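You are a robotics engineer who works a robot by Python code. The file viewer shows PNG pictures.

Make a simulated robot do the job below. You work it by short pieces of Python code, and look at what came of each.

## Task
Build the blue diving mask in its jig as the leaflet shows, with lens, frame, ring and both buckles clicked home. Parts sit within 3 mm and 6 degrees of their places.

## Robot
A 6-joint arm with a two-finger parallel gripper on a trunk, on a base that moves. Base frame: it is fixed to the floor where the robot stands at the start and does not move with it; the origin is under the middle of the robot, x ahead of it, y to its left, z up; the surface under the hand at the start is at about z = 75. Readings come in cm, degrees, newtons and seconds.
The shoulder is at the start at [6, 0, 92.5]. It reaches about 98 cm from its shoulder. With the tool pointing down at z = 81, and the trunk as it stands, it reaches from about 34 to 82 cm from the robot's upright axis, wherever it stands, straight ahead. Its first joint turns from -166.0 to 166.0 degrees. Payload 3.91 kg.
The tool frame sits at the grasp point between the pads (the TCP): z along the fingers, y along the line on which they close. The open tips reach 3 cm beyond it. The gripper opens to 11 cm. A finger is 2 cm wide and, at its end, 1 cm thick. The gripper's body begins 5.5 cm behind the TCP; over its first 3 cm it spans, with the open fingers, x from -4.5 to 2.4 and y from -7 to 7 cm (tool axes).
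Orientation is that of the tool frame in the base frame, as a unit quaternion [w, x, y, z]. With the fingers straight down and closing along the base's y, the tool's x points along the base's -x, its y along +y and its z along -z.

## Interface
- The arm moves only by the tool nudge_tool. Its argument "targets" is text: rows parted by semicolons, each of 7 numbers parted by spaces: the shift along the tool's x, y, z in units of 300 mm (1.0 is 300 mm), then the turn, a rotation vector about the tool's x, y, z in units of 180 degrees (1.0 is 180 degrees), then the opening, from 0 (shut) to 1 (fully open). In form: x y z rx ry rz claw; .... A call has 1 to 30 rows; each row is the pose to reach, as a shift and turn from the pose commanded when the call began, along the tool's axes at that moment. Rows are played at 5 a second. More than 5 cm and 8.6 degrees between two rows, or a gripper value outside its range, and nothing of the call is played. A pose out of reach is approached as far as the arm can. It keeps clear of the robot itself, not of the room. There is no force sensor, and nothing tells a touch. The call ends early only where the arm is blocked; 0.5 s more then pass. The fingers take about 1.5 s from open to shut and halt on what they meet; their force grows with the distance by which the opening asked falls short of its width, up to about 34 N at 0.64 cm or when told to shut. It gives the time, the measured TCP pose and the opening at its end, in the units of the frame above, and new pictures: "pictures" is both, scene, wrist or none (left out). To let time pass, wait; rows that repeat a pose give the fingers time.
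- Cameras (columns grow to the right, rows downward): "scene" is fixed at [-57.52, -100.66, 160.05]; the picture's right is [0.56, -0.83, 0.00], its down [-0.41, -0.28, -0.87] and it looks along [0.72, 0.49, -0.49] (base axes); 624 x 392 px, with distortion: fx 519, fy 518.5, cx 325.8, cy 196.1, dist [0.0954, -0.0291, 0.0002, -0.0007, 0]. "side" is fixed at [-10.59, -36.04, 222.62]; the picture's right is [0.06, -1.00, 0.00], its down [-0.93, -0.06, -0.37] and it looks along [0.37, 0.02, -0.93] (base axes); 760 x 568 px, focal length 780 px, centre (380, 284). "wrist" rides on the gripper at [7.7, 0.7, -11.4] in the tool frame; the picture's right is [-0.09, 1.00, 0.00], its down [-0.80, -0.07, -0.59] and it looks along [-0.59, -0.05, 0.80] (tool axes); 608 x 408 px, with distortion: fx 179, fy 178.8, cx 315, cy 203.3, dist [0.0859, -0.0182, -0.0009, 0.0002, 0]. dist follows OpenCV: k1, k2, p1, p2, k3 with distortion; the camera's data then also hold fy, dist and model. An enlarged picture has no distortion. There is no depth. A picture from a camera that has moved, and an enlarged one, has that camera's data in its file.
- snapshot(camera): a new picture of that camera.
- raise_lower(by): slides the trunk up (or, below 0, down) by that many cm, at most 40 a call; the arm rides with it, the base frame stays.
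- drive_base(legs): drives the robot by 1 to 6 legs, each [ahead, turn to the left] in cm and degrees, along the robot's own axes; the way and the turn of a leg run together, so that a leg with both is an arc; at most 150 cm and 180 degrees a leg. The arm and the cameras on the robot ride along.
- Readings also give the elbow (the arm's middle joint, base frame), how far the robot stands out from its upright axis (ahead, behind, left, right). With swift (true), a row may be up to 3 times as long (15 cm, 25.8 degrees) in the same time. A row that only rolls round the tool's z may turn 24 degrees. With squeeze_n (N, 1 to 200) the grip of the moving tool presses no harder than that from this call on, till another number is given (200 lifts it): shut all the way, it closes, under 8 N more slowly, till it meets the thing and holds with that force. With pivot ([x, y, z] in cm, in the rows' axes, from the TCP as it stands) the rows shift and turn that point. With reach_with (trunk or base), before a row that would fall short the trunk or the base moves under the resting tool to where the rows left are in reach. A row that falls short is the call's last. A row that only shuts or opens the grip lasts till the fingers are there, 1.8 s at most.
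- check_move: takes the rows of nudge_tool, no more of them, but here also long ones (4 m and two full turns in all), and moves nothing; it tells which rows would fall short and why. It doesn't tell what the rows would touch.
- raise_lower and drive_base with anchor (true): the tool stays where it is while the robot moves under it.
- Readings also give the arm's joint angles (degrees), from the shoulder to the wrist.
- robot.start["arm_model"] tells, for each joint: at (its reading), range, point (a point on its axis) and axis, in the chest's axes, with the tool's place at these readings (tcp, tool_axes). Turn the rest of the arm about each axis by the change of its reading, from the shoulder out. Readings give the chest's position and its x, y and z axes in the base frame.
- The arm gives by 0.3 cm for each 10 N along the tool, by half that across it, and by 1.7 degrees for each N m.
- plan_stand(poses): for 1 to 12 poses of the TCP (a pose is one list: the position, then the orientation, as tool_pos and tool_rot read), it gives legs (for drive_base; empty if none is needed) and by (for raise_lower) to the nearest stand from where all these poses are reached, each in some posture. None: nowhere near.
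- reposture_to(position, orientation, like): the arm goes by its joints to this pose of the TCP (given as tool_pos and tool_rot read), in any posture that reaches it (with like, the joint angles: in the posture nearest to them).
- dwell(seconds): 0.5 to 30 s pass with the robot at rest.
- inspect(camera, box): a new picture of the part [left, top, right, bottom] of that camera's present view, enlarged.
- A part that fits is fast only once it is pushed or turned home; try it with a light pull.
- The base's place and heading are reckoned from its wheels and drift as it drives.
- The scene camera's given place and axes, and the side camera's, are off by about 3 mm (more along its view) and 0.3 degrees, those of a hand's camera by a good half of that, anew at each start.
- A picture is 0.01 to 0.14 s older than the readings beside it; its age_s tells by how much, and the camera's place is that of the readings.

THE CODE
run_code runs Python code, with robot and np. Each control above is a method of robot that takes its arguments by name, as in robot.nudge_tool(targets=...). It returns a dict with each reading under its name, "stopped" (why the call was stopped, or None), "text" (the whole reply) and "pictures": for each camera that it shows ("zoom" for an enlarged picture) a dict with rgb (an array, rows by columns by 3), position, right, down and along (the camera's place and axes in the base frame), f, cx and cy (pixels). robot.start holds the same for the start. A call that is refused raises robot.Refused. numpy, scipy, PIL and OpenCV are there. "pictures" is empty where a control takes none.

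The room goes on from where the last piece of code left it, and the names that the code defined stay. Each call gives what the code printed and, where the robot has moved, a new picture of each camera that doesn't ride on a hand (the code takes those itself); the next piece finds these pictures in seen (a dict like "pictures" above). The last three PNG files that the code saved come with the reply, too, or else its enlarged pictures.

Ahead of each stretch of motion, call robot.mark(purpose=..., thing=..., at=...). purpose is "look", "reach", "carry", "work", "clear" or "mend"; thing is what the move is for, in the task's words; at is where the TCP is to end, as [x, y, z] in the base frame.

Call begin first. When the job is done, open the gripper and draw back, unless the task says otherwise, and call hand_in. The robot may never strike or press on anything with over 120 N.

Request:
begin()

```text
The code runs in /workdir/runs/start0.
time: 0.0
tool_pos: [44.2, 8.27, 110.6]
tool_rot: [0.0, 0.0, 1.0, 0.0]
grip_width: 11.0
joint angles: [-12.2, -2.6, 0.0, 100.8, 0.0, 81.8, 12.2]
elbow: [8.1, 0.39, 132.58]
trunk travel left (down, up): [-35.0, 26.0]
robot x, y, heading: [0.07, -0.62, 0.2]
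stands out: [48.8, 26.0, 26.3, 26.3]
chest position: [-0.11, 0.02, 92.51]
chest axes: [[1.0, 0.0, -0.0001], [0.0, 1.0, 0.0], [0.0001, 0.0, 1.0]]
at 0 s; pictures: scene, side
```

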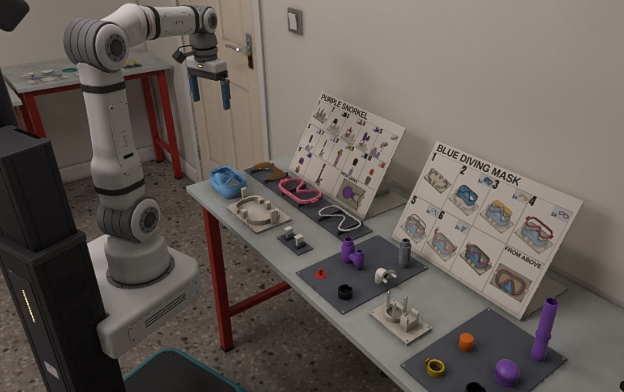

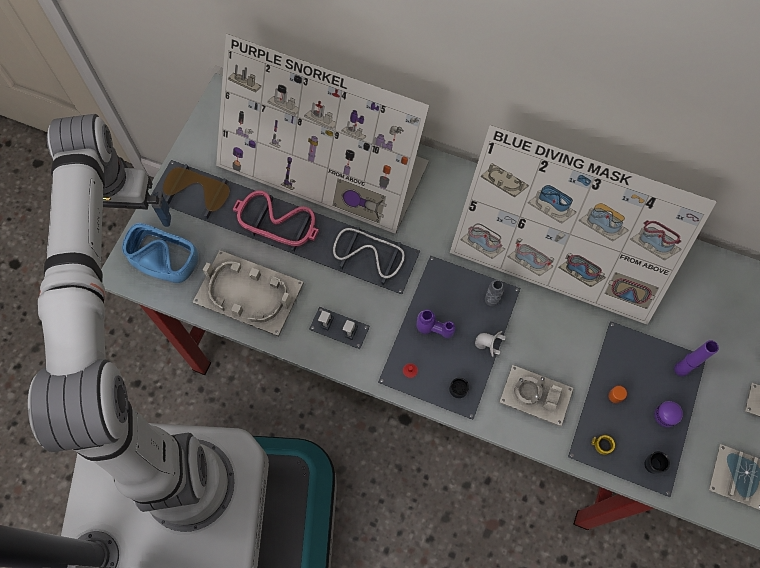

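```python
import json
print({k:v for k,v in robot.start.items() if k!='pictures'})
for k,p in robot.start['pictures'].items(): print(k,{a:b for a,b in p.items() if a!='rgb'})
r=robot.inspect(camera='side',box=[440,115,730,335])
print(r['pictures'].keys(), {a:b for a,b in r['pictures']['zoom'].items() if a!='rgb'}, r['pictures']['zoom']['rgb'].shape)
r=robot.inspect(camera='scene',box=[385,135,595,325])
r=robot.inspect(camera='side',box=[110,140,430,370])
```

```text
{'stopped': None, 'text': 'time: 0.0\ntool_pos: [44.2, 8.27, 110.6]\ntool_rot: [0.0, 0.0, 1.0, 0.0]\ngrip_width: 11.0\njoint angles: [-12.2, -2.6, 0.0, 100.8, 0.0, 81.8, 12.2]\nelbow: [8.1, 0.39, 132.58]\ntrunk travel left (down, up): [-35.0, 26.0]\nrobot x, y, heading: [0.07, -0.62, 0.2]\nstands out: [48.8, 26.0, 26.3, 26.3]\nchest position: [-0.11, 0.02, 92.51]\nchest axes: [[1.0, 0.0, -0.0001], [0.0, 1.0, 0.0], [0.0001, 0.0, 1.0]]', 'time': 0.0, 'tool_pos': [44.2, 8.27, 110.6], 'tool_rot': [0.0, 0.0, 1.0, 0.0], 'grip_width': 11.0, 'joint angles': [-12.2, -2.6, 0.0, 100.8, 0.0, 81.8, 12.2], 'elbow': [8.1, 0.39, 132.58], 'trunk travel left (down, up)': [-35.0, 26.0], 'robot x, y, heading': [0.07, -0.62, 0.2], 'stands out': [48.8, 26.0, 26.3, 26.3], 'chest position': [-0.11, 0.02, 92.51], 'chest axes': [[1.0, 0.0, -0.0001], [0.0, 1.0, 0.0], [0.0001, 0.0, 1.0]], 'arm_model': {'at': [-12.22, -2.64, 0.0, 100.82, 0.0, 81.82, 12.22], 'range': [[-164.0, 164.0], [-84.0, 118.0], [0.0, 0.0], [2.0, 147.0], [-164.0, 164.0], [-115.0, 115.0], [-172.0, 172.0]], 'point': [[6.0, 0.0, -15.98], [5.99, 0.0, 0.02], [5.45, -0.12, 12.0], [7.88, 0.4, 40.15], [19.86, 3.0, 42.21], [44.2, 8.27, 38.63], [44.2, 8.27, 31.63]], 'axis': [[0.0001, 0.0, -1.0], [-0.2116, 0.9774, 0.0], [0.0, 0.0, 0.0], [-0.2116, 0.9774, 0.0], [0.9674, 0.2095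, -0.1421], [-0.2116, 0.9774, 0.0], [0.0001, 0.0, -1.0]], 'slides': [False, False, False, False, False, False, False], 'tcp': [44.2, 8.27, 18.13], 'tool_axes': [[-1.0, 0.0, -0.0001], [0.0, 1.0, 0.0], [0.0001, 0.0, -1.0]]}}
scene {'position': array([ -57.52, -100.66,  160.05]), 'right': array([ 0.562 , -0.8272,  0.    ]), 'down': array([-0.4082, -0.2773, -0.8697]), 'along': array([ 0.7194,  0.4887, -0.4935]), 'f': 519.0, 'cx': 325.8, 'cy': 196.1, 'fy': 518.5, 'dist': array([ 0.0954, -0.0291,  0.0002, -0.0007,  0.    ]), 'model': 'radial', 'age_s': 0.045}
wrist {'position': array([ 36.57,   9.04, 122.06]), 'right': array([ 8.89e-02,  9.96e-01, -6.00e-04]), 'down': array([ 0.8007, -0.0711,  0.5948]), 'along': array([ 0.5924, -0.0533, -0.8039]), 'f': 179.0, 'cx': 315.0, 'cy': 203.3, 'fy': 178.8, 'dist': array([ 0.0859, -0.0182, -0.0009,  0.0002,  0.    ]), 'model': 'radial', 'age_s': 0.027}
side {'position': array([-10.59, -36.04, 222.62]), 'right': array([ 0.0596, -0.9982,  0.    ]), 'down': array([-0.9272, -0.0554, -0.3703]), 'along': array([ 0.3697,  0.0221, -0.9289]), 'f': 780.3, 'cx': 380.0, 'cy': 284.0, 'age_s': 0.035}
dict_keys(['zoom']) {'position': array([-10.59, -36.04, 222.62]), 'right': array([ 0.0596, -0.9982,  0.    ]), 'down': array([-0.9272, -0.0554, -0.3703]), 'along': array([ 0.3697,  0.0221, -0.9289]), 'f': 2014.6, 'cx': -149.3, 'cy': 436.3, 'age_s': 0.035} (568, 760, 3)
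at 0 s; pictures: 002_zoom.png, 003_zoom.png, 004_zoom.png
```

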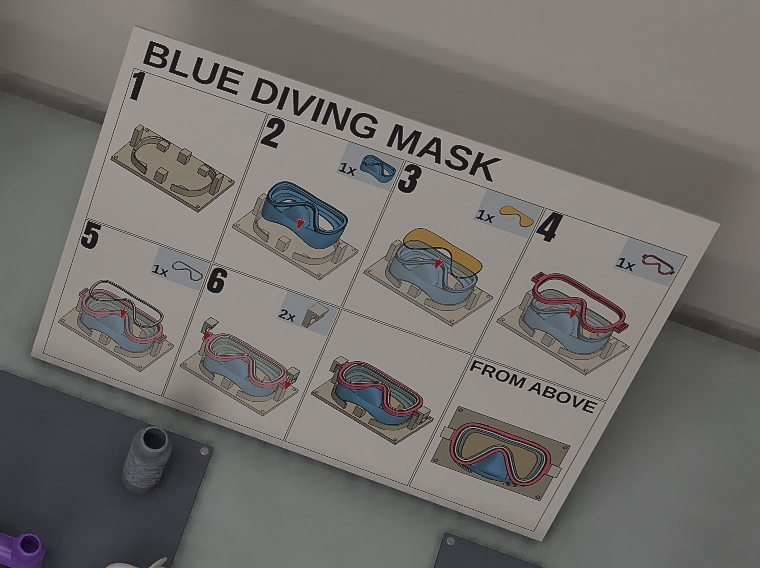

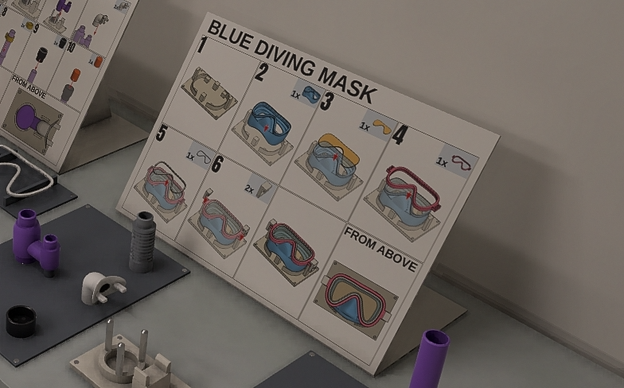

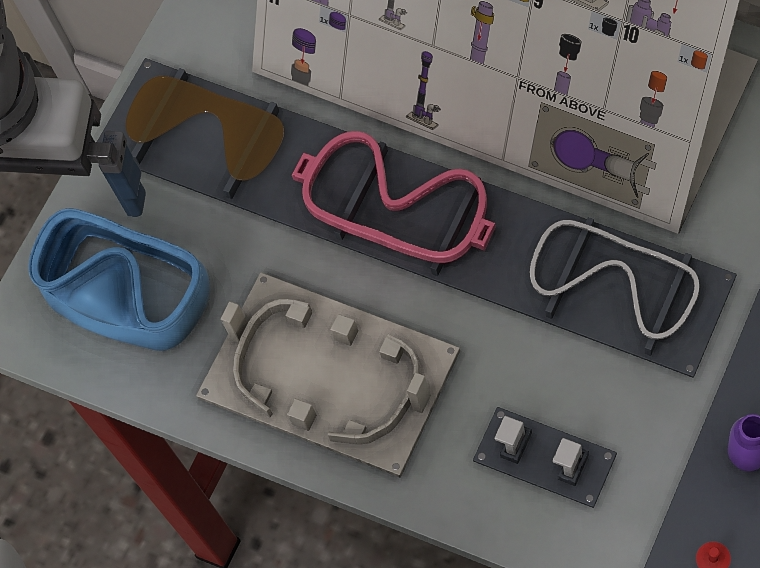

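```python
from PIL import Image
import cv2
def save(a,name): Image.fromarray(np.asarray(a).astype(np.uint8)).save(name)
def zoom(cam,box):
    return robot.inspect(camera=cam,box=box)['pictures']['zoom']
z1=zoom('side',[470,135,600,232]);z2=zoom('side',[570,170,710,275]);z3=zoom('side',[450,200,575,293])
```

```text
at 0 s; pictures: 005_zoom.png, 006_zoom.png, 007_zoom.png
```

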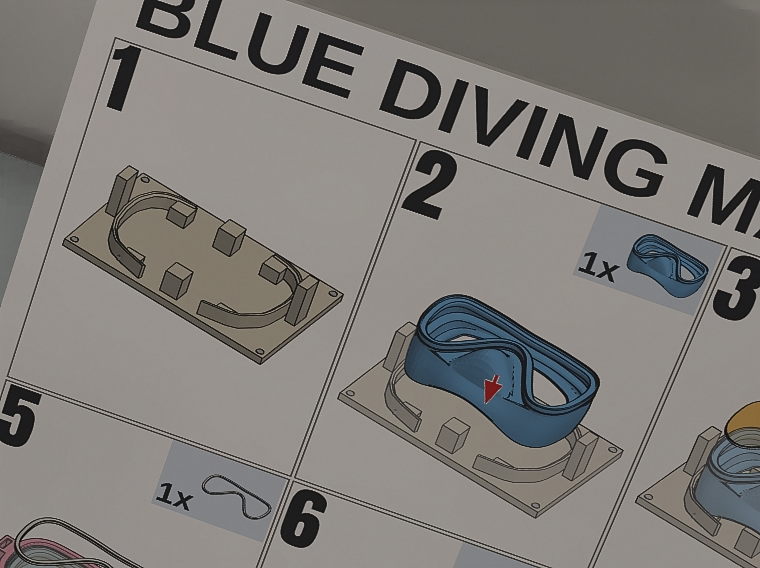

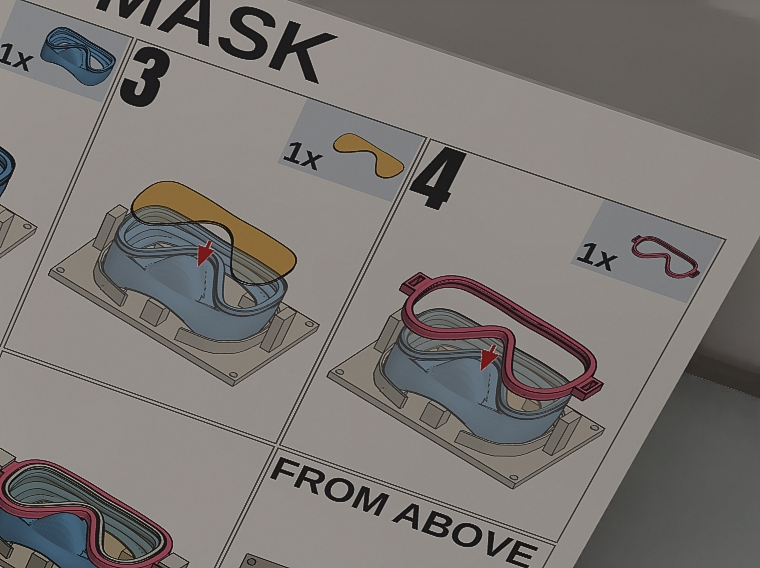

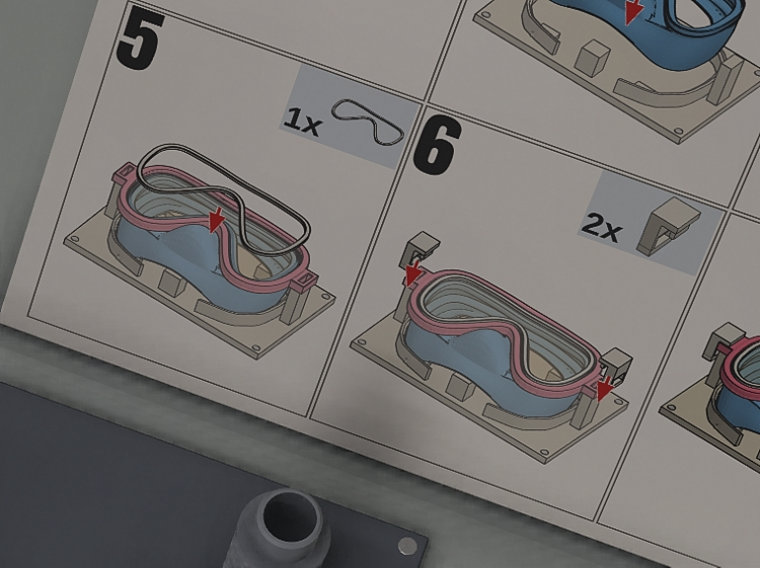

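```python
z1=zoom('side',[500,215,580,285]);z2=zoom('side',[545,235,670,328]);z3=zoom('scene',[415,200,485,270])
```

```text
at 0 s; pictures: 008_zoom.png, 009_zoom.png, 010_zoom.png
```

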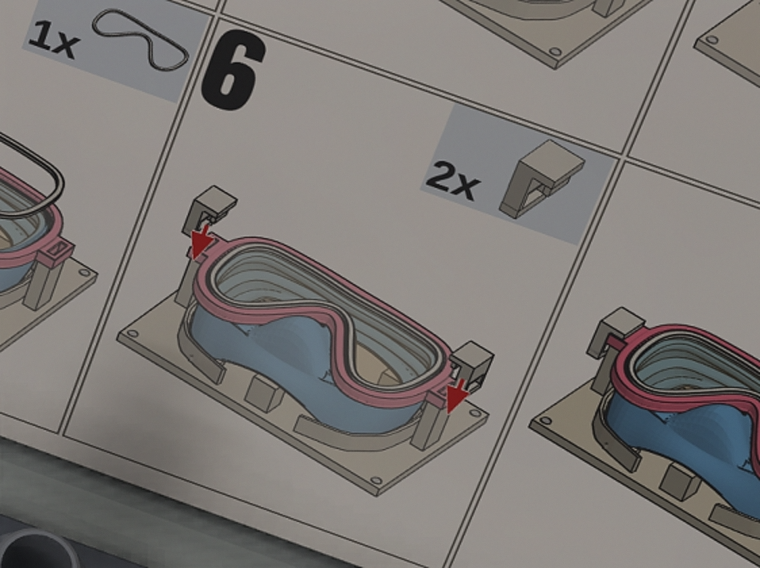

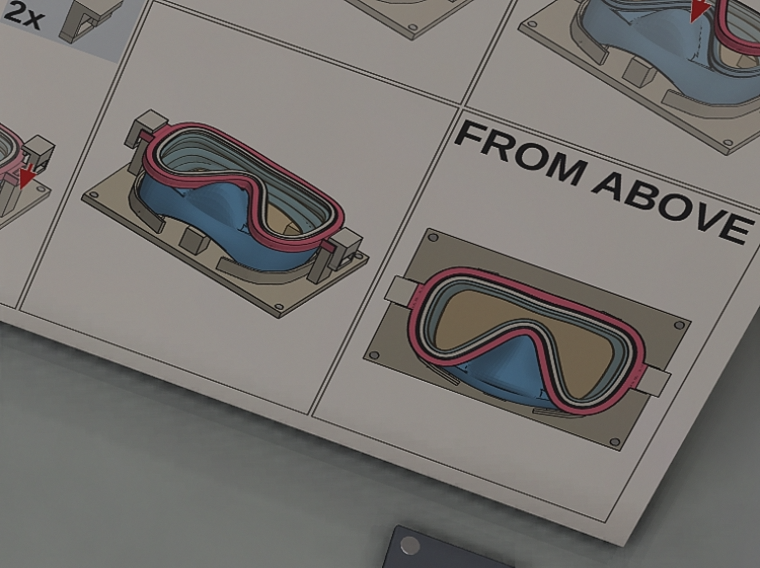

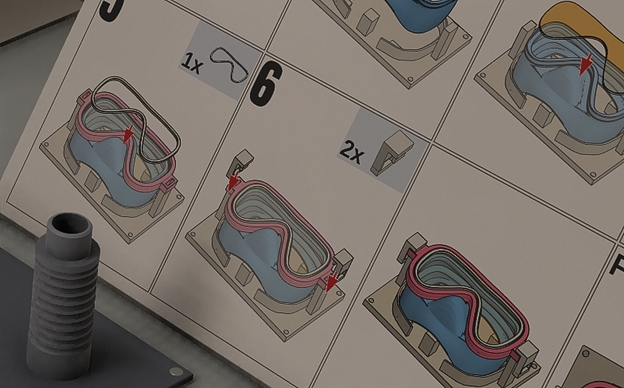

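```python
Z={}
Z['s_skirt']=zoom('side',[105,205,231,300]);Z['s_jig']=zoom('side',[185,243,312,338]);Z['s_buck']=zoom('side',[295,293,380,357])
```

```text
at 0 s; pictures: 011_zoom.png, 012_zoom.png, 013_zoom.png
```

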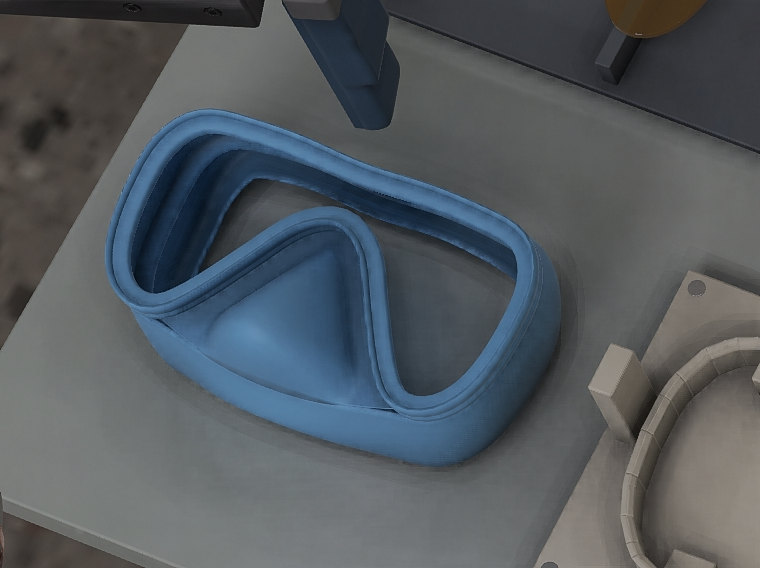

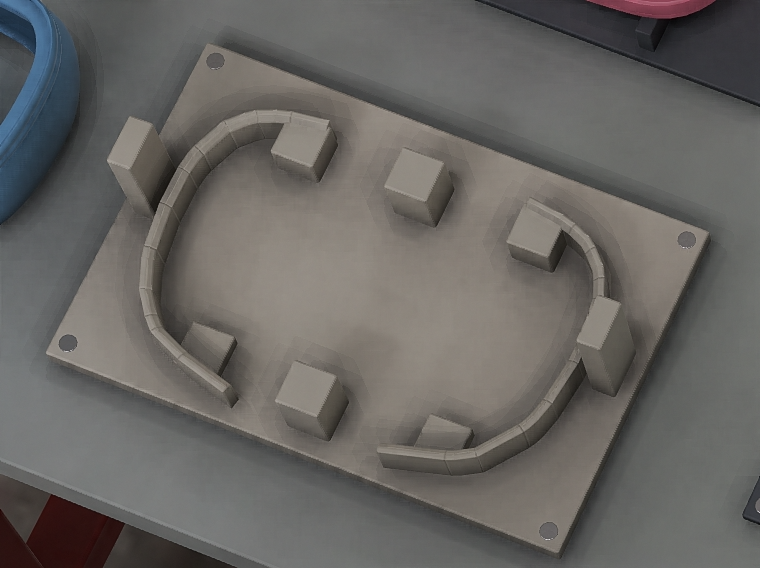

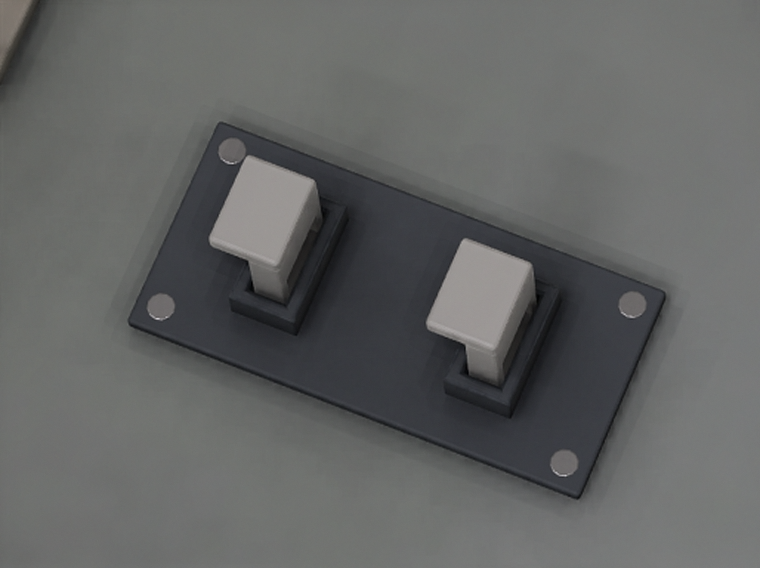

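```python
Z['s_lens']=zoom('side',[135,143,261,238]);Z['s_frame']=zoom('side',[215,172,341,267]);Z['s_ring']=zoom('side',[305,208,431,303])
```

```text
at 0 s; pictures: 014_zoom.png, 015_zoom.png, 016_zoom.png
```

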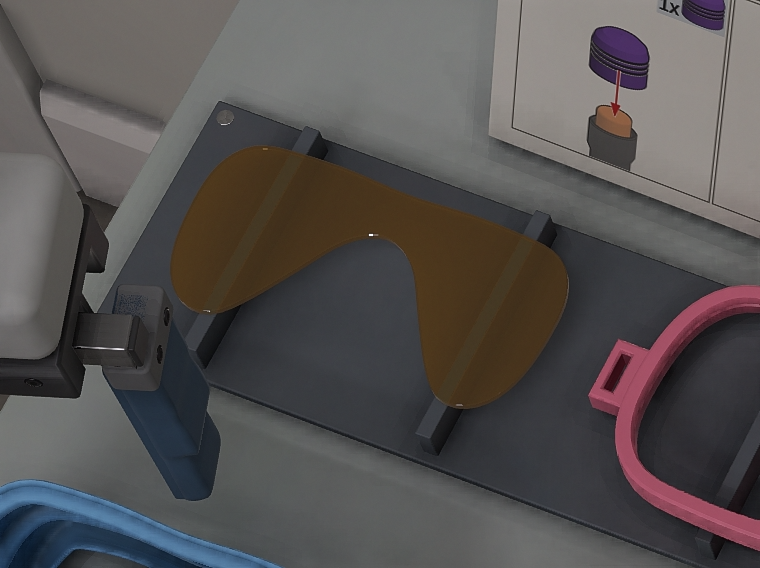

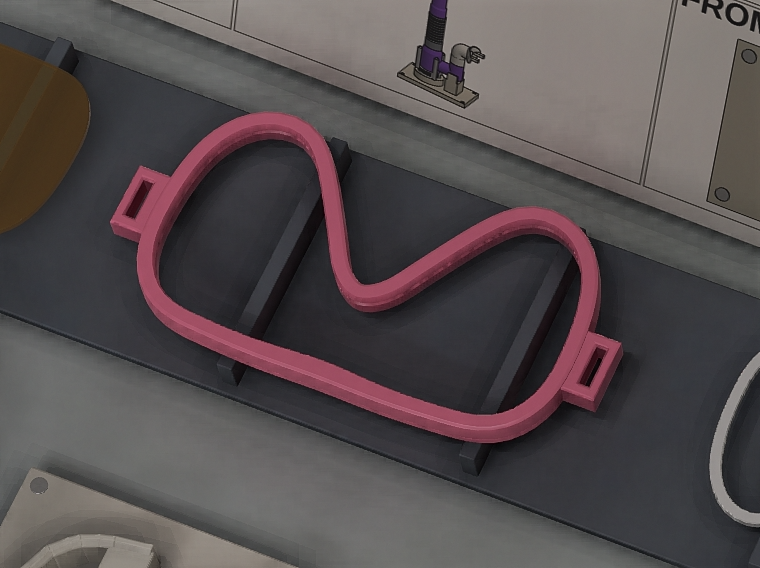

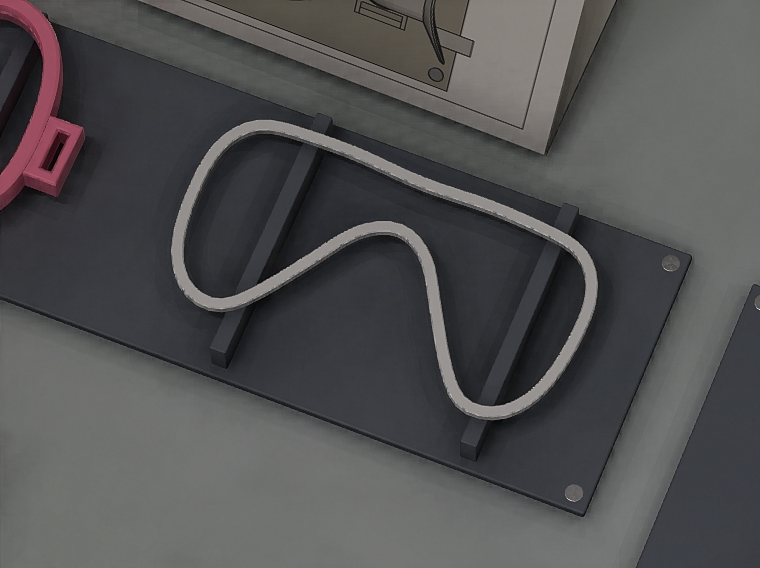

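```python
Z['c_skirt']=zoom('scene',[195,150,299,215]);Z['c_jig']=zoom('scene',[215,185,319,255]);Z['c_frame']=zoom('scene',[268,170,372,240])
```

```text
at 0 s; pictures: 017_zoom.png, 018_zoom.png, 019_zoom.png
```

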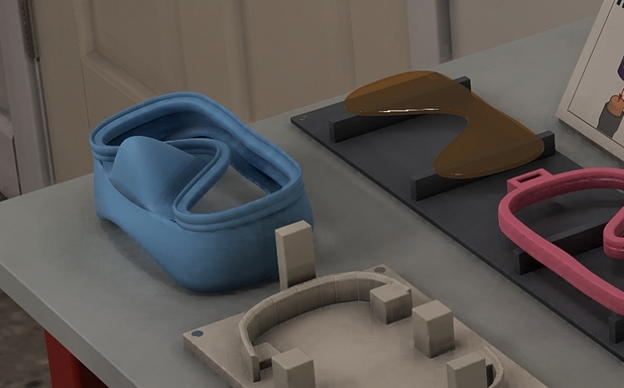

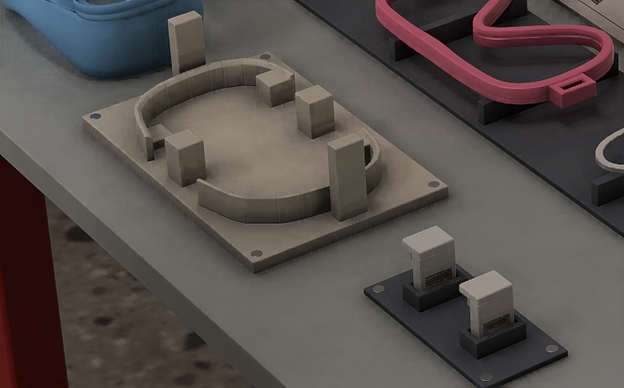

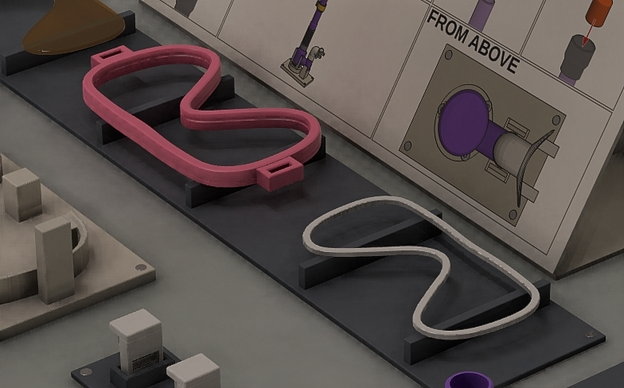

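```python
Z['c_buck']=zoom('scene',[268,215,320,258])
w=robot.snapshot(camera='wrist')['pictures']['wrist']
save(w['rgb'],'w0.png')
save(Z['c_buck']['rgb'],'cb.png')
Z['w0_all']=zoom('wrist',[200,130,400,300])
save(Z['w0_all']['rgb'],'w0z.png')
```

```text
at 0 s; pictures: w0.png, cb.png, w0z.png
```

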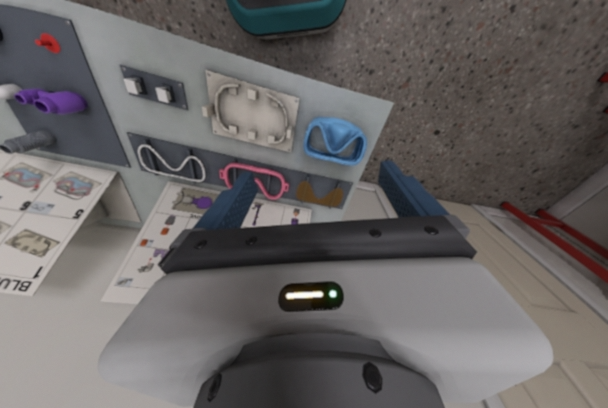

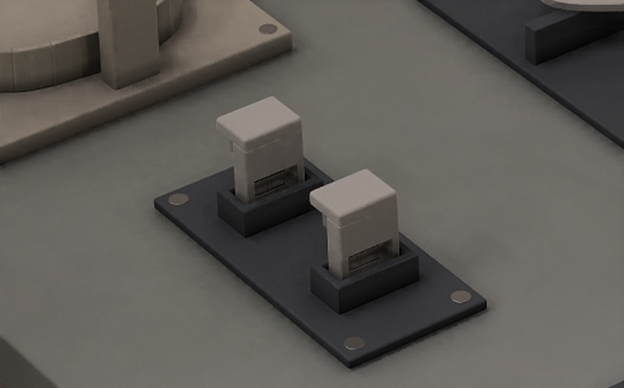

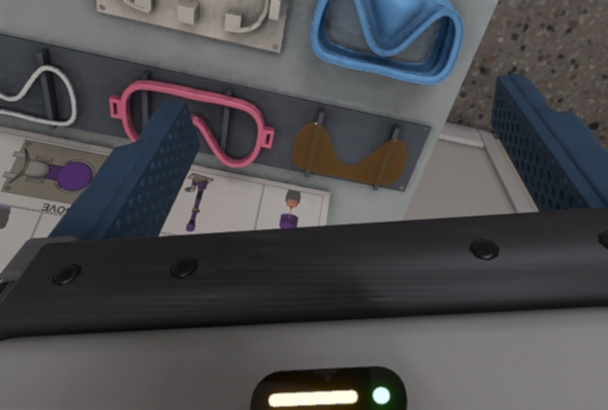

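```python
Z['w0_jig']=zoom('wrist',[198,64,312,160])
Z['w0_skirt']=zoom('wrist',[285,105,387,173])
Z['w0_buck']=zoom('wrist',[105,52,207,120])
for k in ['w0_jig','w0_skirt','w0_buck']: print({a:b for a,b in Z[k].items() if a!='rgb'})
```

```text
{'position': array([ 36.57,   9.04, 122.06]), 'right': array([ 8.89e-02,  9.96e-01, -6.00e-04]), 'down': array([ 0.8007, -0.0711,  0.5948]), 'along': array([ 0.5924, -0.0533, -0.8039]), 'f': 799.2, 'cx': 562.7, 'cy': 596.2, 'age_s': 0.027}
{'position': array([ 36.57,   9.04, 122.06]), 'right': array([ 8.89e-02,  9.96e-01, -6.00e-04]), 'down': array([ 0.8007, -0.0711,  0.5948]), 'along': array([ 0.5924, -0.0533, -0.8039]), 'f': 1079.8, 'cx': 180.1, 'cy': 583.8, 'age_s': 0.027}
{'position': array([ 36.57,   9.04, 122.06]), 'right': array([ 8.89e-02,  9.96e-01, -6.00e-04]), 'down': array([ 0.8007, -0.0711,  0.5948]), 'along': array([ 0.5924, -0.0533, -0.8039]), 'f': 1125.6, 'cx': 1231.9, 'cy': 892.1, 'age_s': 0.027}
at 0 s; pictures: 023_zoom.png, 024_zoom.png, 025_zoom.png
```

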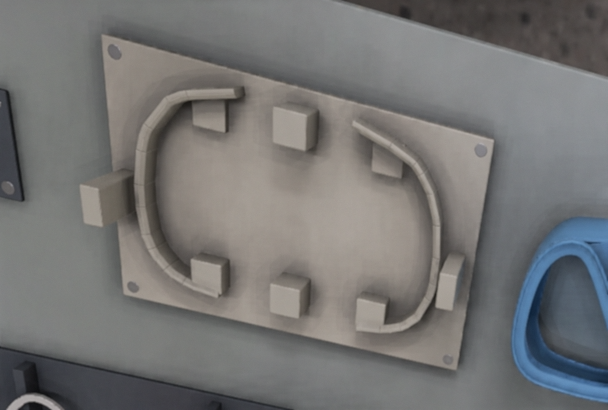

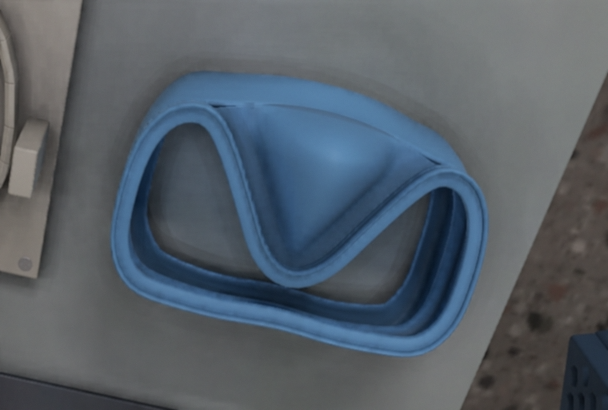

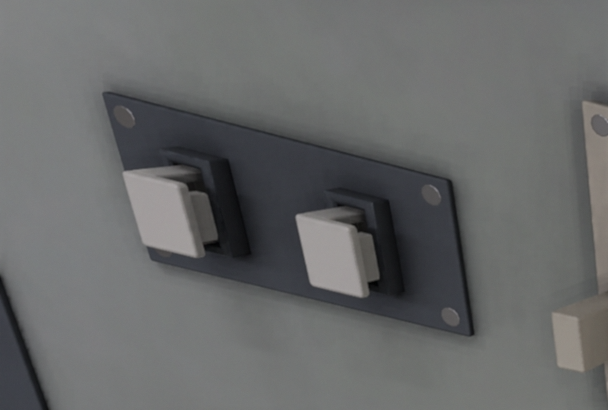

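```python
Z['w0_lens']=zoom('wrist',[268,155,370,223])
Z['w0_frame']=zoom('wrist',[205,147,307,215])
Z['w0_ring']=zoom('wrist',[120,128,222,196])
```

```text
at 0 s; pictures: 026_zoom.png, 027_zoom.png, 028_zoom.png
```

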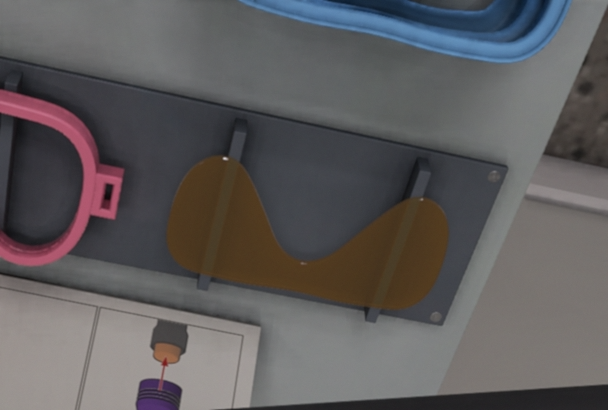

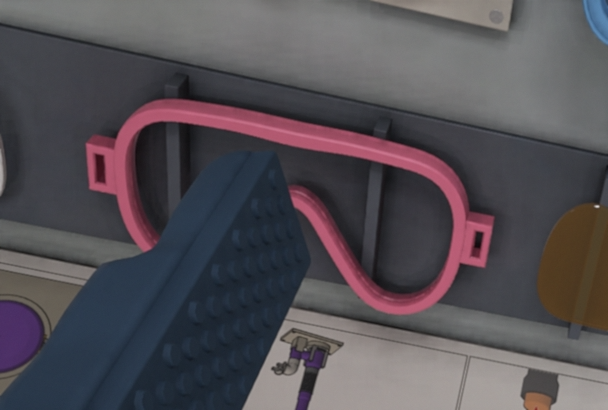

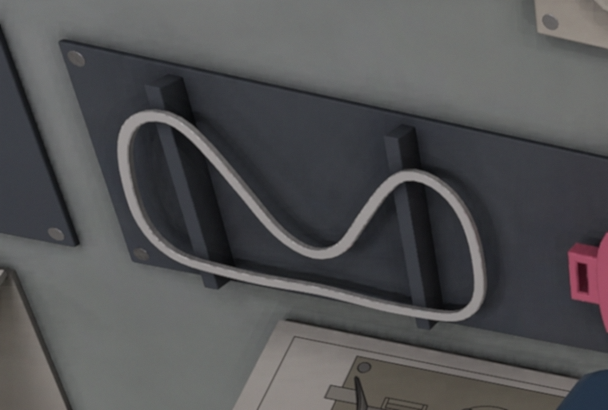

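```python
from scipy.spatial.transform import Rotation as Rot
from scipy.optimize import least_squares
np.set_printoptions(precision=3,suppress=True,linewidth=150)
def camR(c): 
    R=np.array([c['right'],c['down'],c['along']],float).T
    u,s,vt=np.linalg.svd(R); return u@vt
def proj(c,P):
    P=np.atleast_2d(P); q=(P-np.array(c['position']))@camR(c)
    return np.c_[c['f']*q[:,0]/q[:,2]+c['cx'],c['f']*q[:,1]/q[:,2]+c['cy']]
def ray(c,uv):
    uv=np.atleast_2d(np.array(uv,float)); d=np.c_[(uv[:,0]-c['cx'])/c['f'],(uv[:,1]-c['cy'])/c['f'],np.ones(len(uv))]@camR(c).T
    return d/np.linalg.norm(d,axis=1)[:,None]
def onz(c,uv,z):
    d=ray(c,uv); p=np.array(c['position']); return p+d*((z-p[2])/d[:,2])[:,None]
def tri(obs):
    A=np.zeros((3,3));b=np.zeros(3)
    for c,uv in obs:
        d=ray(c,uv)[0];M=np.eye(3)-np.outer(d,d);A+=M;b+=M@np.array(c['position'])
    P=np.linalg.solve(A,b)
    return P,[np.linalg.norm(np.cross(ray(c,uv)[0],P-np.array(c['position']))).round(3) for c,uv in obs]
OBS={
'Jfl':[('s_jig',(215.5,61)),('c_jig',(266,57)),('w0_jig',(448,359))],
'Jfr':[('s_jig',(686.5,239.5)),('c_jig',(434,184.5)),('w0_jig',(133,287))],
'Jnr':[('s_jig',(548,531)),('c_jig',(257,253.5)),('w0_jig',(114,51))],
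'Jnl':[('s_jig',(68,343)),('c_jig',(96,116)),('w0_jig',(481,150))],
'Bfl':[('s_buck',(232,151)),('w0_buck',(450,317))],
'Bfr':[('s_buck',(632,305)),('c_buck',(460.5,297))],
'Bnr':[('s_buck',(564,463)),('c_buck',(354,343)),('w0_buck',(124,117))],
'Bnl':[('s_buck',(160.5,306)),('c_buck',(177.5,199)),('w0_buck',(431,195))],
'Rfl':[('s_lens',(225,118)),('w0_lens',(435.5,317))],
'Rnl':[('c_skirt',(303,118)),('w0_lens',(493.5,176))],
'Rfr':[('s_ring',(670.5,263)),('c_frame',(589,335)),('w0_ring',(140,255))],
'Rnr':[('s_ring',(574,493)),('w0_ring',(76,58))]}
for k,o in OBS.items(): print(k,*tri([(Z[n],uv) for n,uv in o]))
# check crops
tiles=[]
for k,o in OBS.items():
    for n,uv in o:
        im=Z[n]['rgb']; M=np.array([[4,0,60-4*uv[0]],[0,4,60-4*uv[1]]],float)
        t=cv2.warpAffine(im,M,(120,120),flags=cv2.INTER_CUBIC); t=np.clip(t*1.5,0,255).astype(np.uint8)
        cv2.drawMarker(t,(60,60),(255,0,0),cv2.MARKER_CROSS,10,1); cv2.putText(t,k+n[:1],(2,12),0,0.4,(255,255,0)); tiles.append(t)
while len(tiles)%8: tiles.append(np.zeros_like(tiles[0]))
save(np.vstack([np.hstack(tiles[i:i+8]) for i in range(0,len(tiles),8)]),'t.png')
```

```text
Jfl [52.597  0.65  76.22 ] [np.float64(0.23), np.float64(0.135), np.float64(0.197)]
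Jfr [ 47.056 -16.142  76.073] [np.float64(0.212), np.float64(0.17), np.float64(0.183)]
Jnr [ 36.438 -12.59   76.064] [np.float64(0.203), np.float64(0.135), np.float64(0.161)]
Jnl [42.041  4.21  76.197] [np.float64(0.244), np.float64(0.11), np.float64(0.17)]
Bfl [ 41.746 -21.     75.156] [np.float64(0.029), np.float64(0.029)]
Bfr [ 38.377 -30.324  76.003] [np.float64(0.009), np.float64(0.009)]
Bnr [ 34.806 -28.876  75.614] [np.float64(0.181), np.float64(0.161), np.float64(0.162)]
Bnl [ 37.896 -19.583  75.652] [np.float64(0.208), np.float64(0.147), np.float64(0.161)]
Rfl [73.838 14.288 74.98 ] [np.float64(0.073), np.float64(0.073)]
Rnl [64.499 17.05  76.108] [np.float64(0.079), np.float64(0.079)]
Rfr [ 55.54  -39.516  75.66 ] [np.float64(0.166), np.float64(0.193), np.float64(0.168)]
Rnr [ 46.88  -36.752  75.205] [np.float64(0.037), np.float64(0.037)]
at 0 s; pictures: t.png
```

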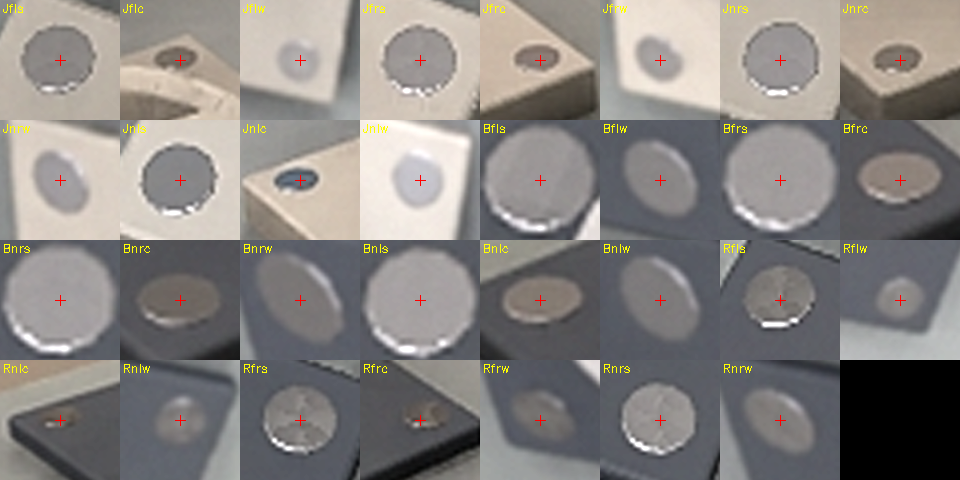

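```python
def camtype(n): return {'s':'side','c':'scene','w':'wrist'}[n[0]]
CORR={'side':np.zeros(6),'scene':np.zeros(6),'wrist':np.zeros(6)}
def corrected(c,x):
    R=camR(c); R2=R@Rot.from_rotvec(np.radians(x[3:6])).as_matrix()
    d=dict(c); d['position']=np.array(c['position'])+R@x[:3]; d['right'],d['down'],d['along']=R2.T; return d
def C(n): return corrected(Z[n],CORR[camtype(n)])
Z['s_fing']=zoom('side',[120,170,205,235]);Z['c_fing']=zoom('scene',[160,50,265,118])
Z['w0_fing']=zoom('wrist',[150,130,480,300])
```

```text
at 0 s; pictures: 029_zoom.png, 030_zoom.png, 031_zoom.png
```

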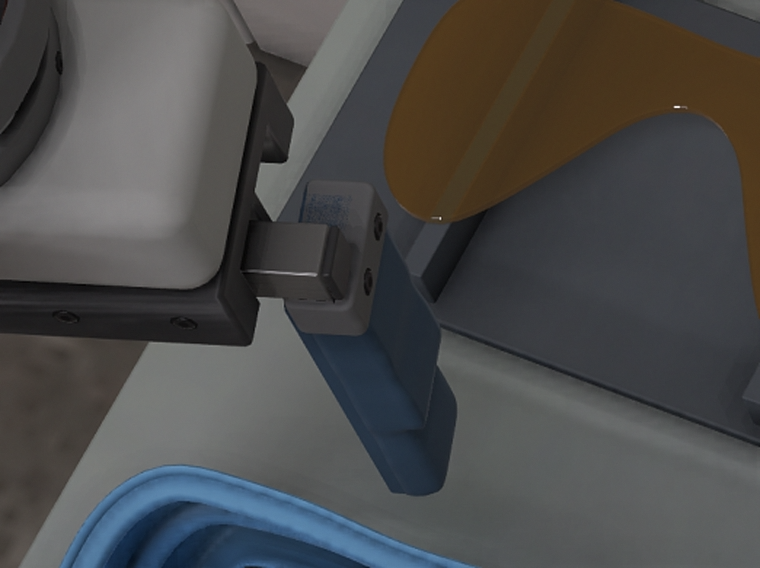

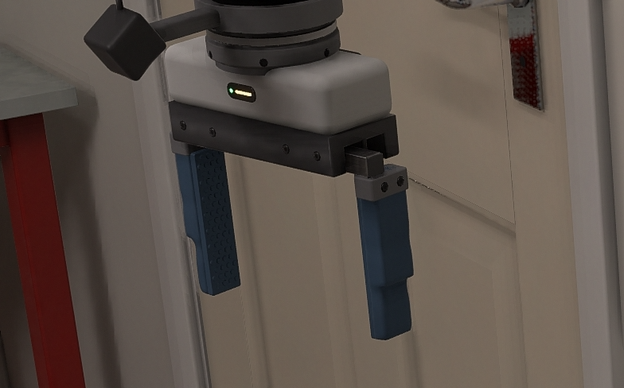

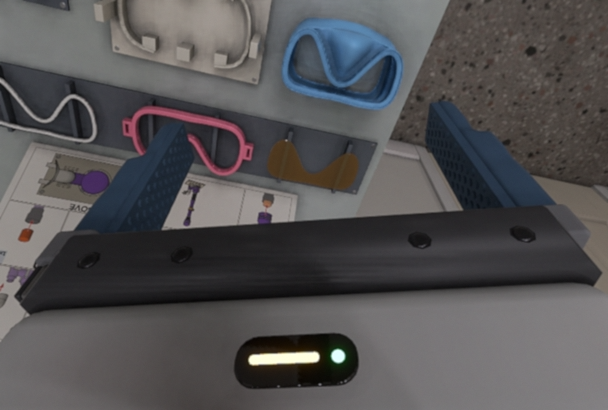

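```python
def Rq(q): return Rot.from_quat([q[1],q[2],q[3],q[0]]).as_matrix()
T0p=np.array(robot.start['tool_pos']);T0R=Rq(robot.start['tool_rot'])
SCR={'a':[('w0_fing',(89,260)),('c_fing',(317.5,156)),('s_fing',(183,323))],
'b':[('w0_fing',(182,255)),('c_fing',(286.5,149)),('s_fing',(66,317))],
'c':[('w0_fing',(419.5,240)),('c_fing',(212.5,132))],
'd':[('w0_fing',(522.5,234)),('c_fing',(183,125))]}
def runBA(OBS,extra=None,verbose=True):
    names=list(OBS)
    P0=np.array([tri([(Z[n],uv) for n,uv in OBS[k]])[0] for k in names])
    x0=np.r_[np.zeros(18),2.3,-4.5,2.3,4.3,P0.ravel()]
    def res(x):
        cr={'side':x[:6],'scene':x[6:12],'wrist':x[12:18]}; s=x[18:22]; P=x[22:].reshape(-1,3); r=[]
        cc={}
        def cam(n):
            if n not in cc: cc[n]=corrected(Z[n],cr[camtype(n)])
            return cc[n]
        for k,p in zip(names,P):
            for n,uv in OBS[k]: r+=list((proj(cam(n),p)[0]-uv)/0.7)
        for k,y in zip('abcd',[-s[3],-s[2],s[2],s[3]]):
            p=T0p+T0R@np.array([s[0],y,s[1]])
            for n,uv in SCR[k]: r+=list((proj(cam(n),p)[0]-uv)/2.0)
        for g in ['J','BR']:
            zz=np.array([p[2] for k,p in zip(names,P) if k[0] in g and len(k)==3]); r+=list((zz-zz.mean())/0.01)
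        for c,sp,sr in [('side',0.25,0.25),('scene',0.25,0.25),('wrist',0.13,0.15)]:
            r+=list(cr[c][:3]/np.array([sp,sp,2*sp]))+list(cr[c][3:]/sr)
        return np.array(r)
    o=least_squares(res,x0); x=o.x
    cov=np.linalg.inv(o.jac.T@o.jac); sd=np.sqrt(np.diag(cov))
    CORR.update({'side':x[:6],'scene':x[6:12],'wrist':x[12:18]})
    if verbose:
        print('cost',o.cost,len(o.fun)); print(CORR); print('screw',x[18:22])
        for i,k in enumerate(names): print(k,x[22+3*i:25+3*i],sd[22+3*i:25+3*i])
    return dict(zip(names,x[22:].reshape(-1,3)))
PT=runBA(OBS)
def drawpts(n,Ps,col=(255,255,0),im=None,scale=1,line=False,closed=True):
    if im is None: im=cv2.resize(Z[n]['rgb'],None,fx=scale,fy=scale,interpolation=cv2.INTER_CUBIC) if scale!=1 else Z[n]['rgb'].copy()
    uv=(proj(C(n),Ps)+0.5)*scale-0.5
    if line: cv2.polylines(im,[np.round(uv*16).astype(np.int32)],closed,col,1,cv2.LINE_AA,4)
    else:
        for p in uv: cv2.circle(im,tuple(np.round(p*16).astype(int)),24,col,-1,cv2.LINE_AA,4)
    return im
def fingers(n,p,R,w,scale=1,im=None):
    for s in (-1,1):
        q=np.array([[-1,s*w/2,3],[1,s*w/2,3],[1,s*(w/2+1),3],[-1,s*(w/2+1),3]])
        im=drawpts(n,p+q@R.T,im=im,scale=scale,line=True)
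        q=np.array([[-1,s*w/2,3],[1,s*w/2,3],[1,s*w/2,-3],[-1,s*w/2,-3]])
        im=drawpts(n,p+q@R.T,im=im,scale=scale,line=True,col=(255,0,0))
    return im
save(fingers('c_fing',T0p,T0R,11,2),'a.png');save(fingers('w0_fing',T0p,T0R,11,2),'b.png');save(fingers('s_fing',T0p,T0R,11),'c.png')
```

```text
cost 8.474878915971182 112
{'side': array([-0.154, -0.072, -0.423, -0.014,  0.07 ,  0.033]), 'scene': array([ 0.052,  0.05 ,  0.237, -0.179,  0.05 ,  0.117]), 'wrist': array([-0.172, -0.011,  0.037, -0.073,  0.041,  0.007])}
screw [ 2.261 -6.397  2.498  4.551]
Jfl [52.826  0.595 75.669] [0.208 0.062 0.246]
Jfr [ 47.172 -16.285  75.669] [0.197 0.083 0.245]
Jnr [ 36.511 -12.714  75.671] [0.185 0.074 0.245]
Jnl [42.198  4.171 75.67 ] [0.193 0.056 0.245]
Bfl [ 41.762 -21.021  75.279] [0.191 0.09  0.245]
Bfr [ 38.628 -30.317  75.279] [0.189 0.11  0.245]
Bnr [ 34.846 -29.042  75.28 ] [0.186 0.106 0.245]
Bnl [ 37.966 -19.734  75.281] [0.187 0.087 0.245]
Rfl [73.73  14.175 75.28 ] [0.256 0.083 0.245]
Rnl [64.98  17.095 75.28 ] [0.24  0.083 0.245]
Rfr [ 55.655 -39.728  75.282] [0.213 0.14  0.245]
Rnr [ 46.911 -36.793  75.278] [0.199 0.13  0.245]
at 0 s; pictures: a.png, b.png, c.png
```

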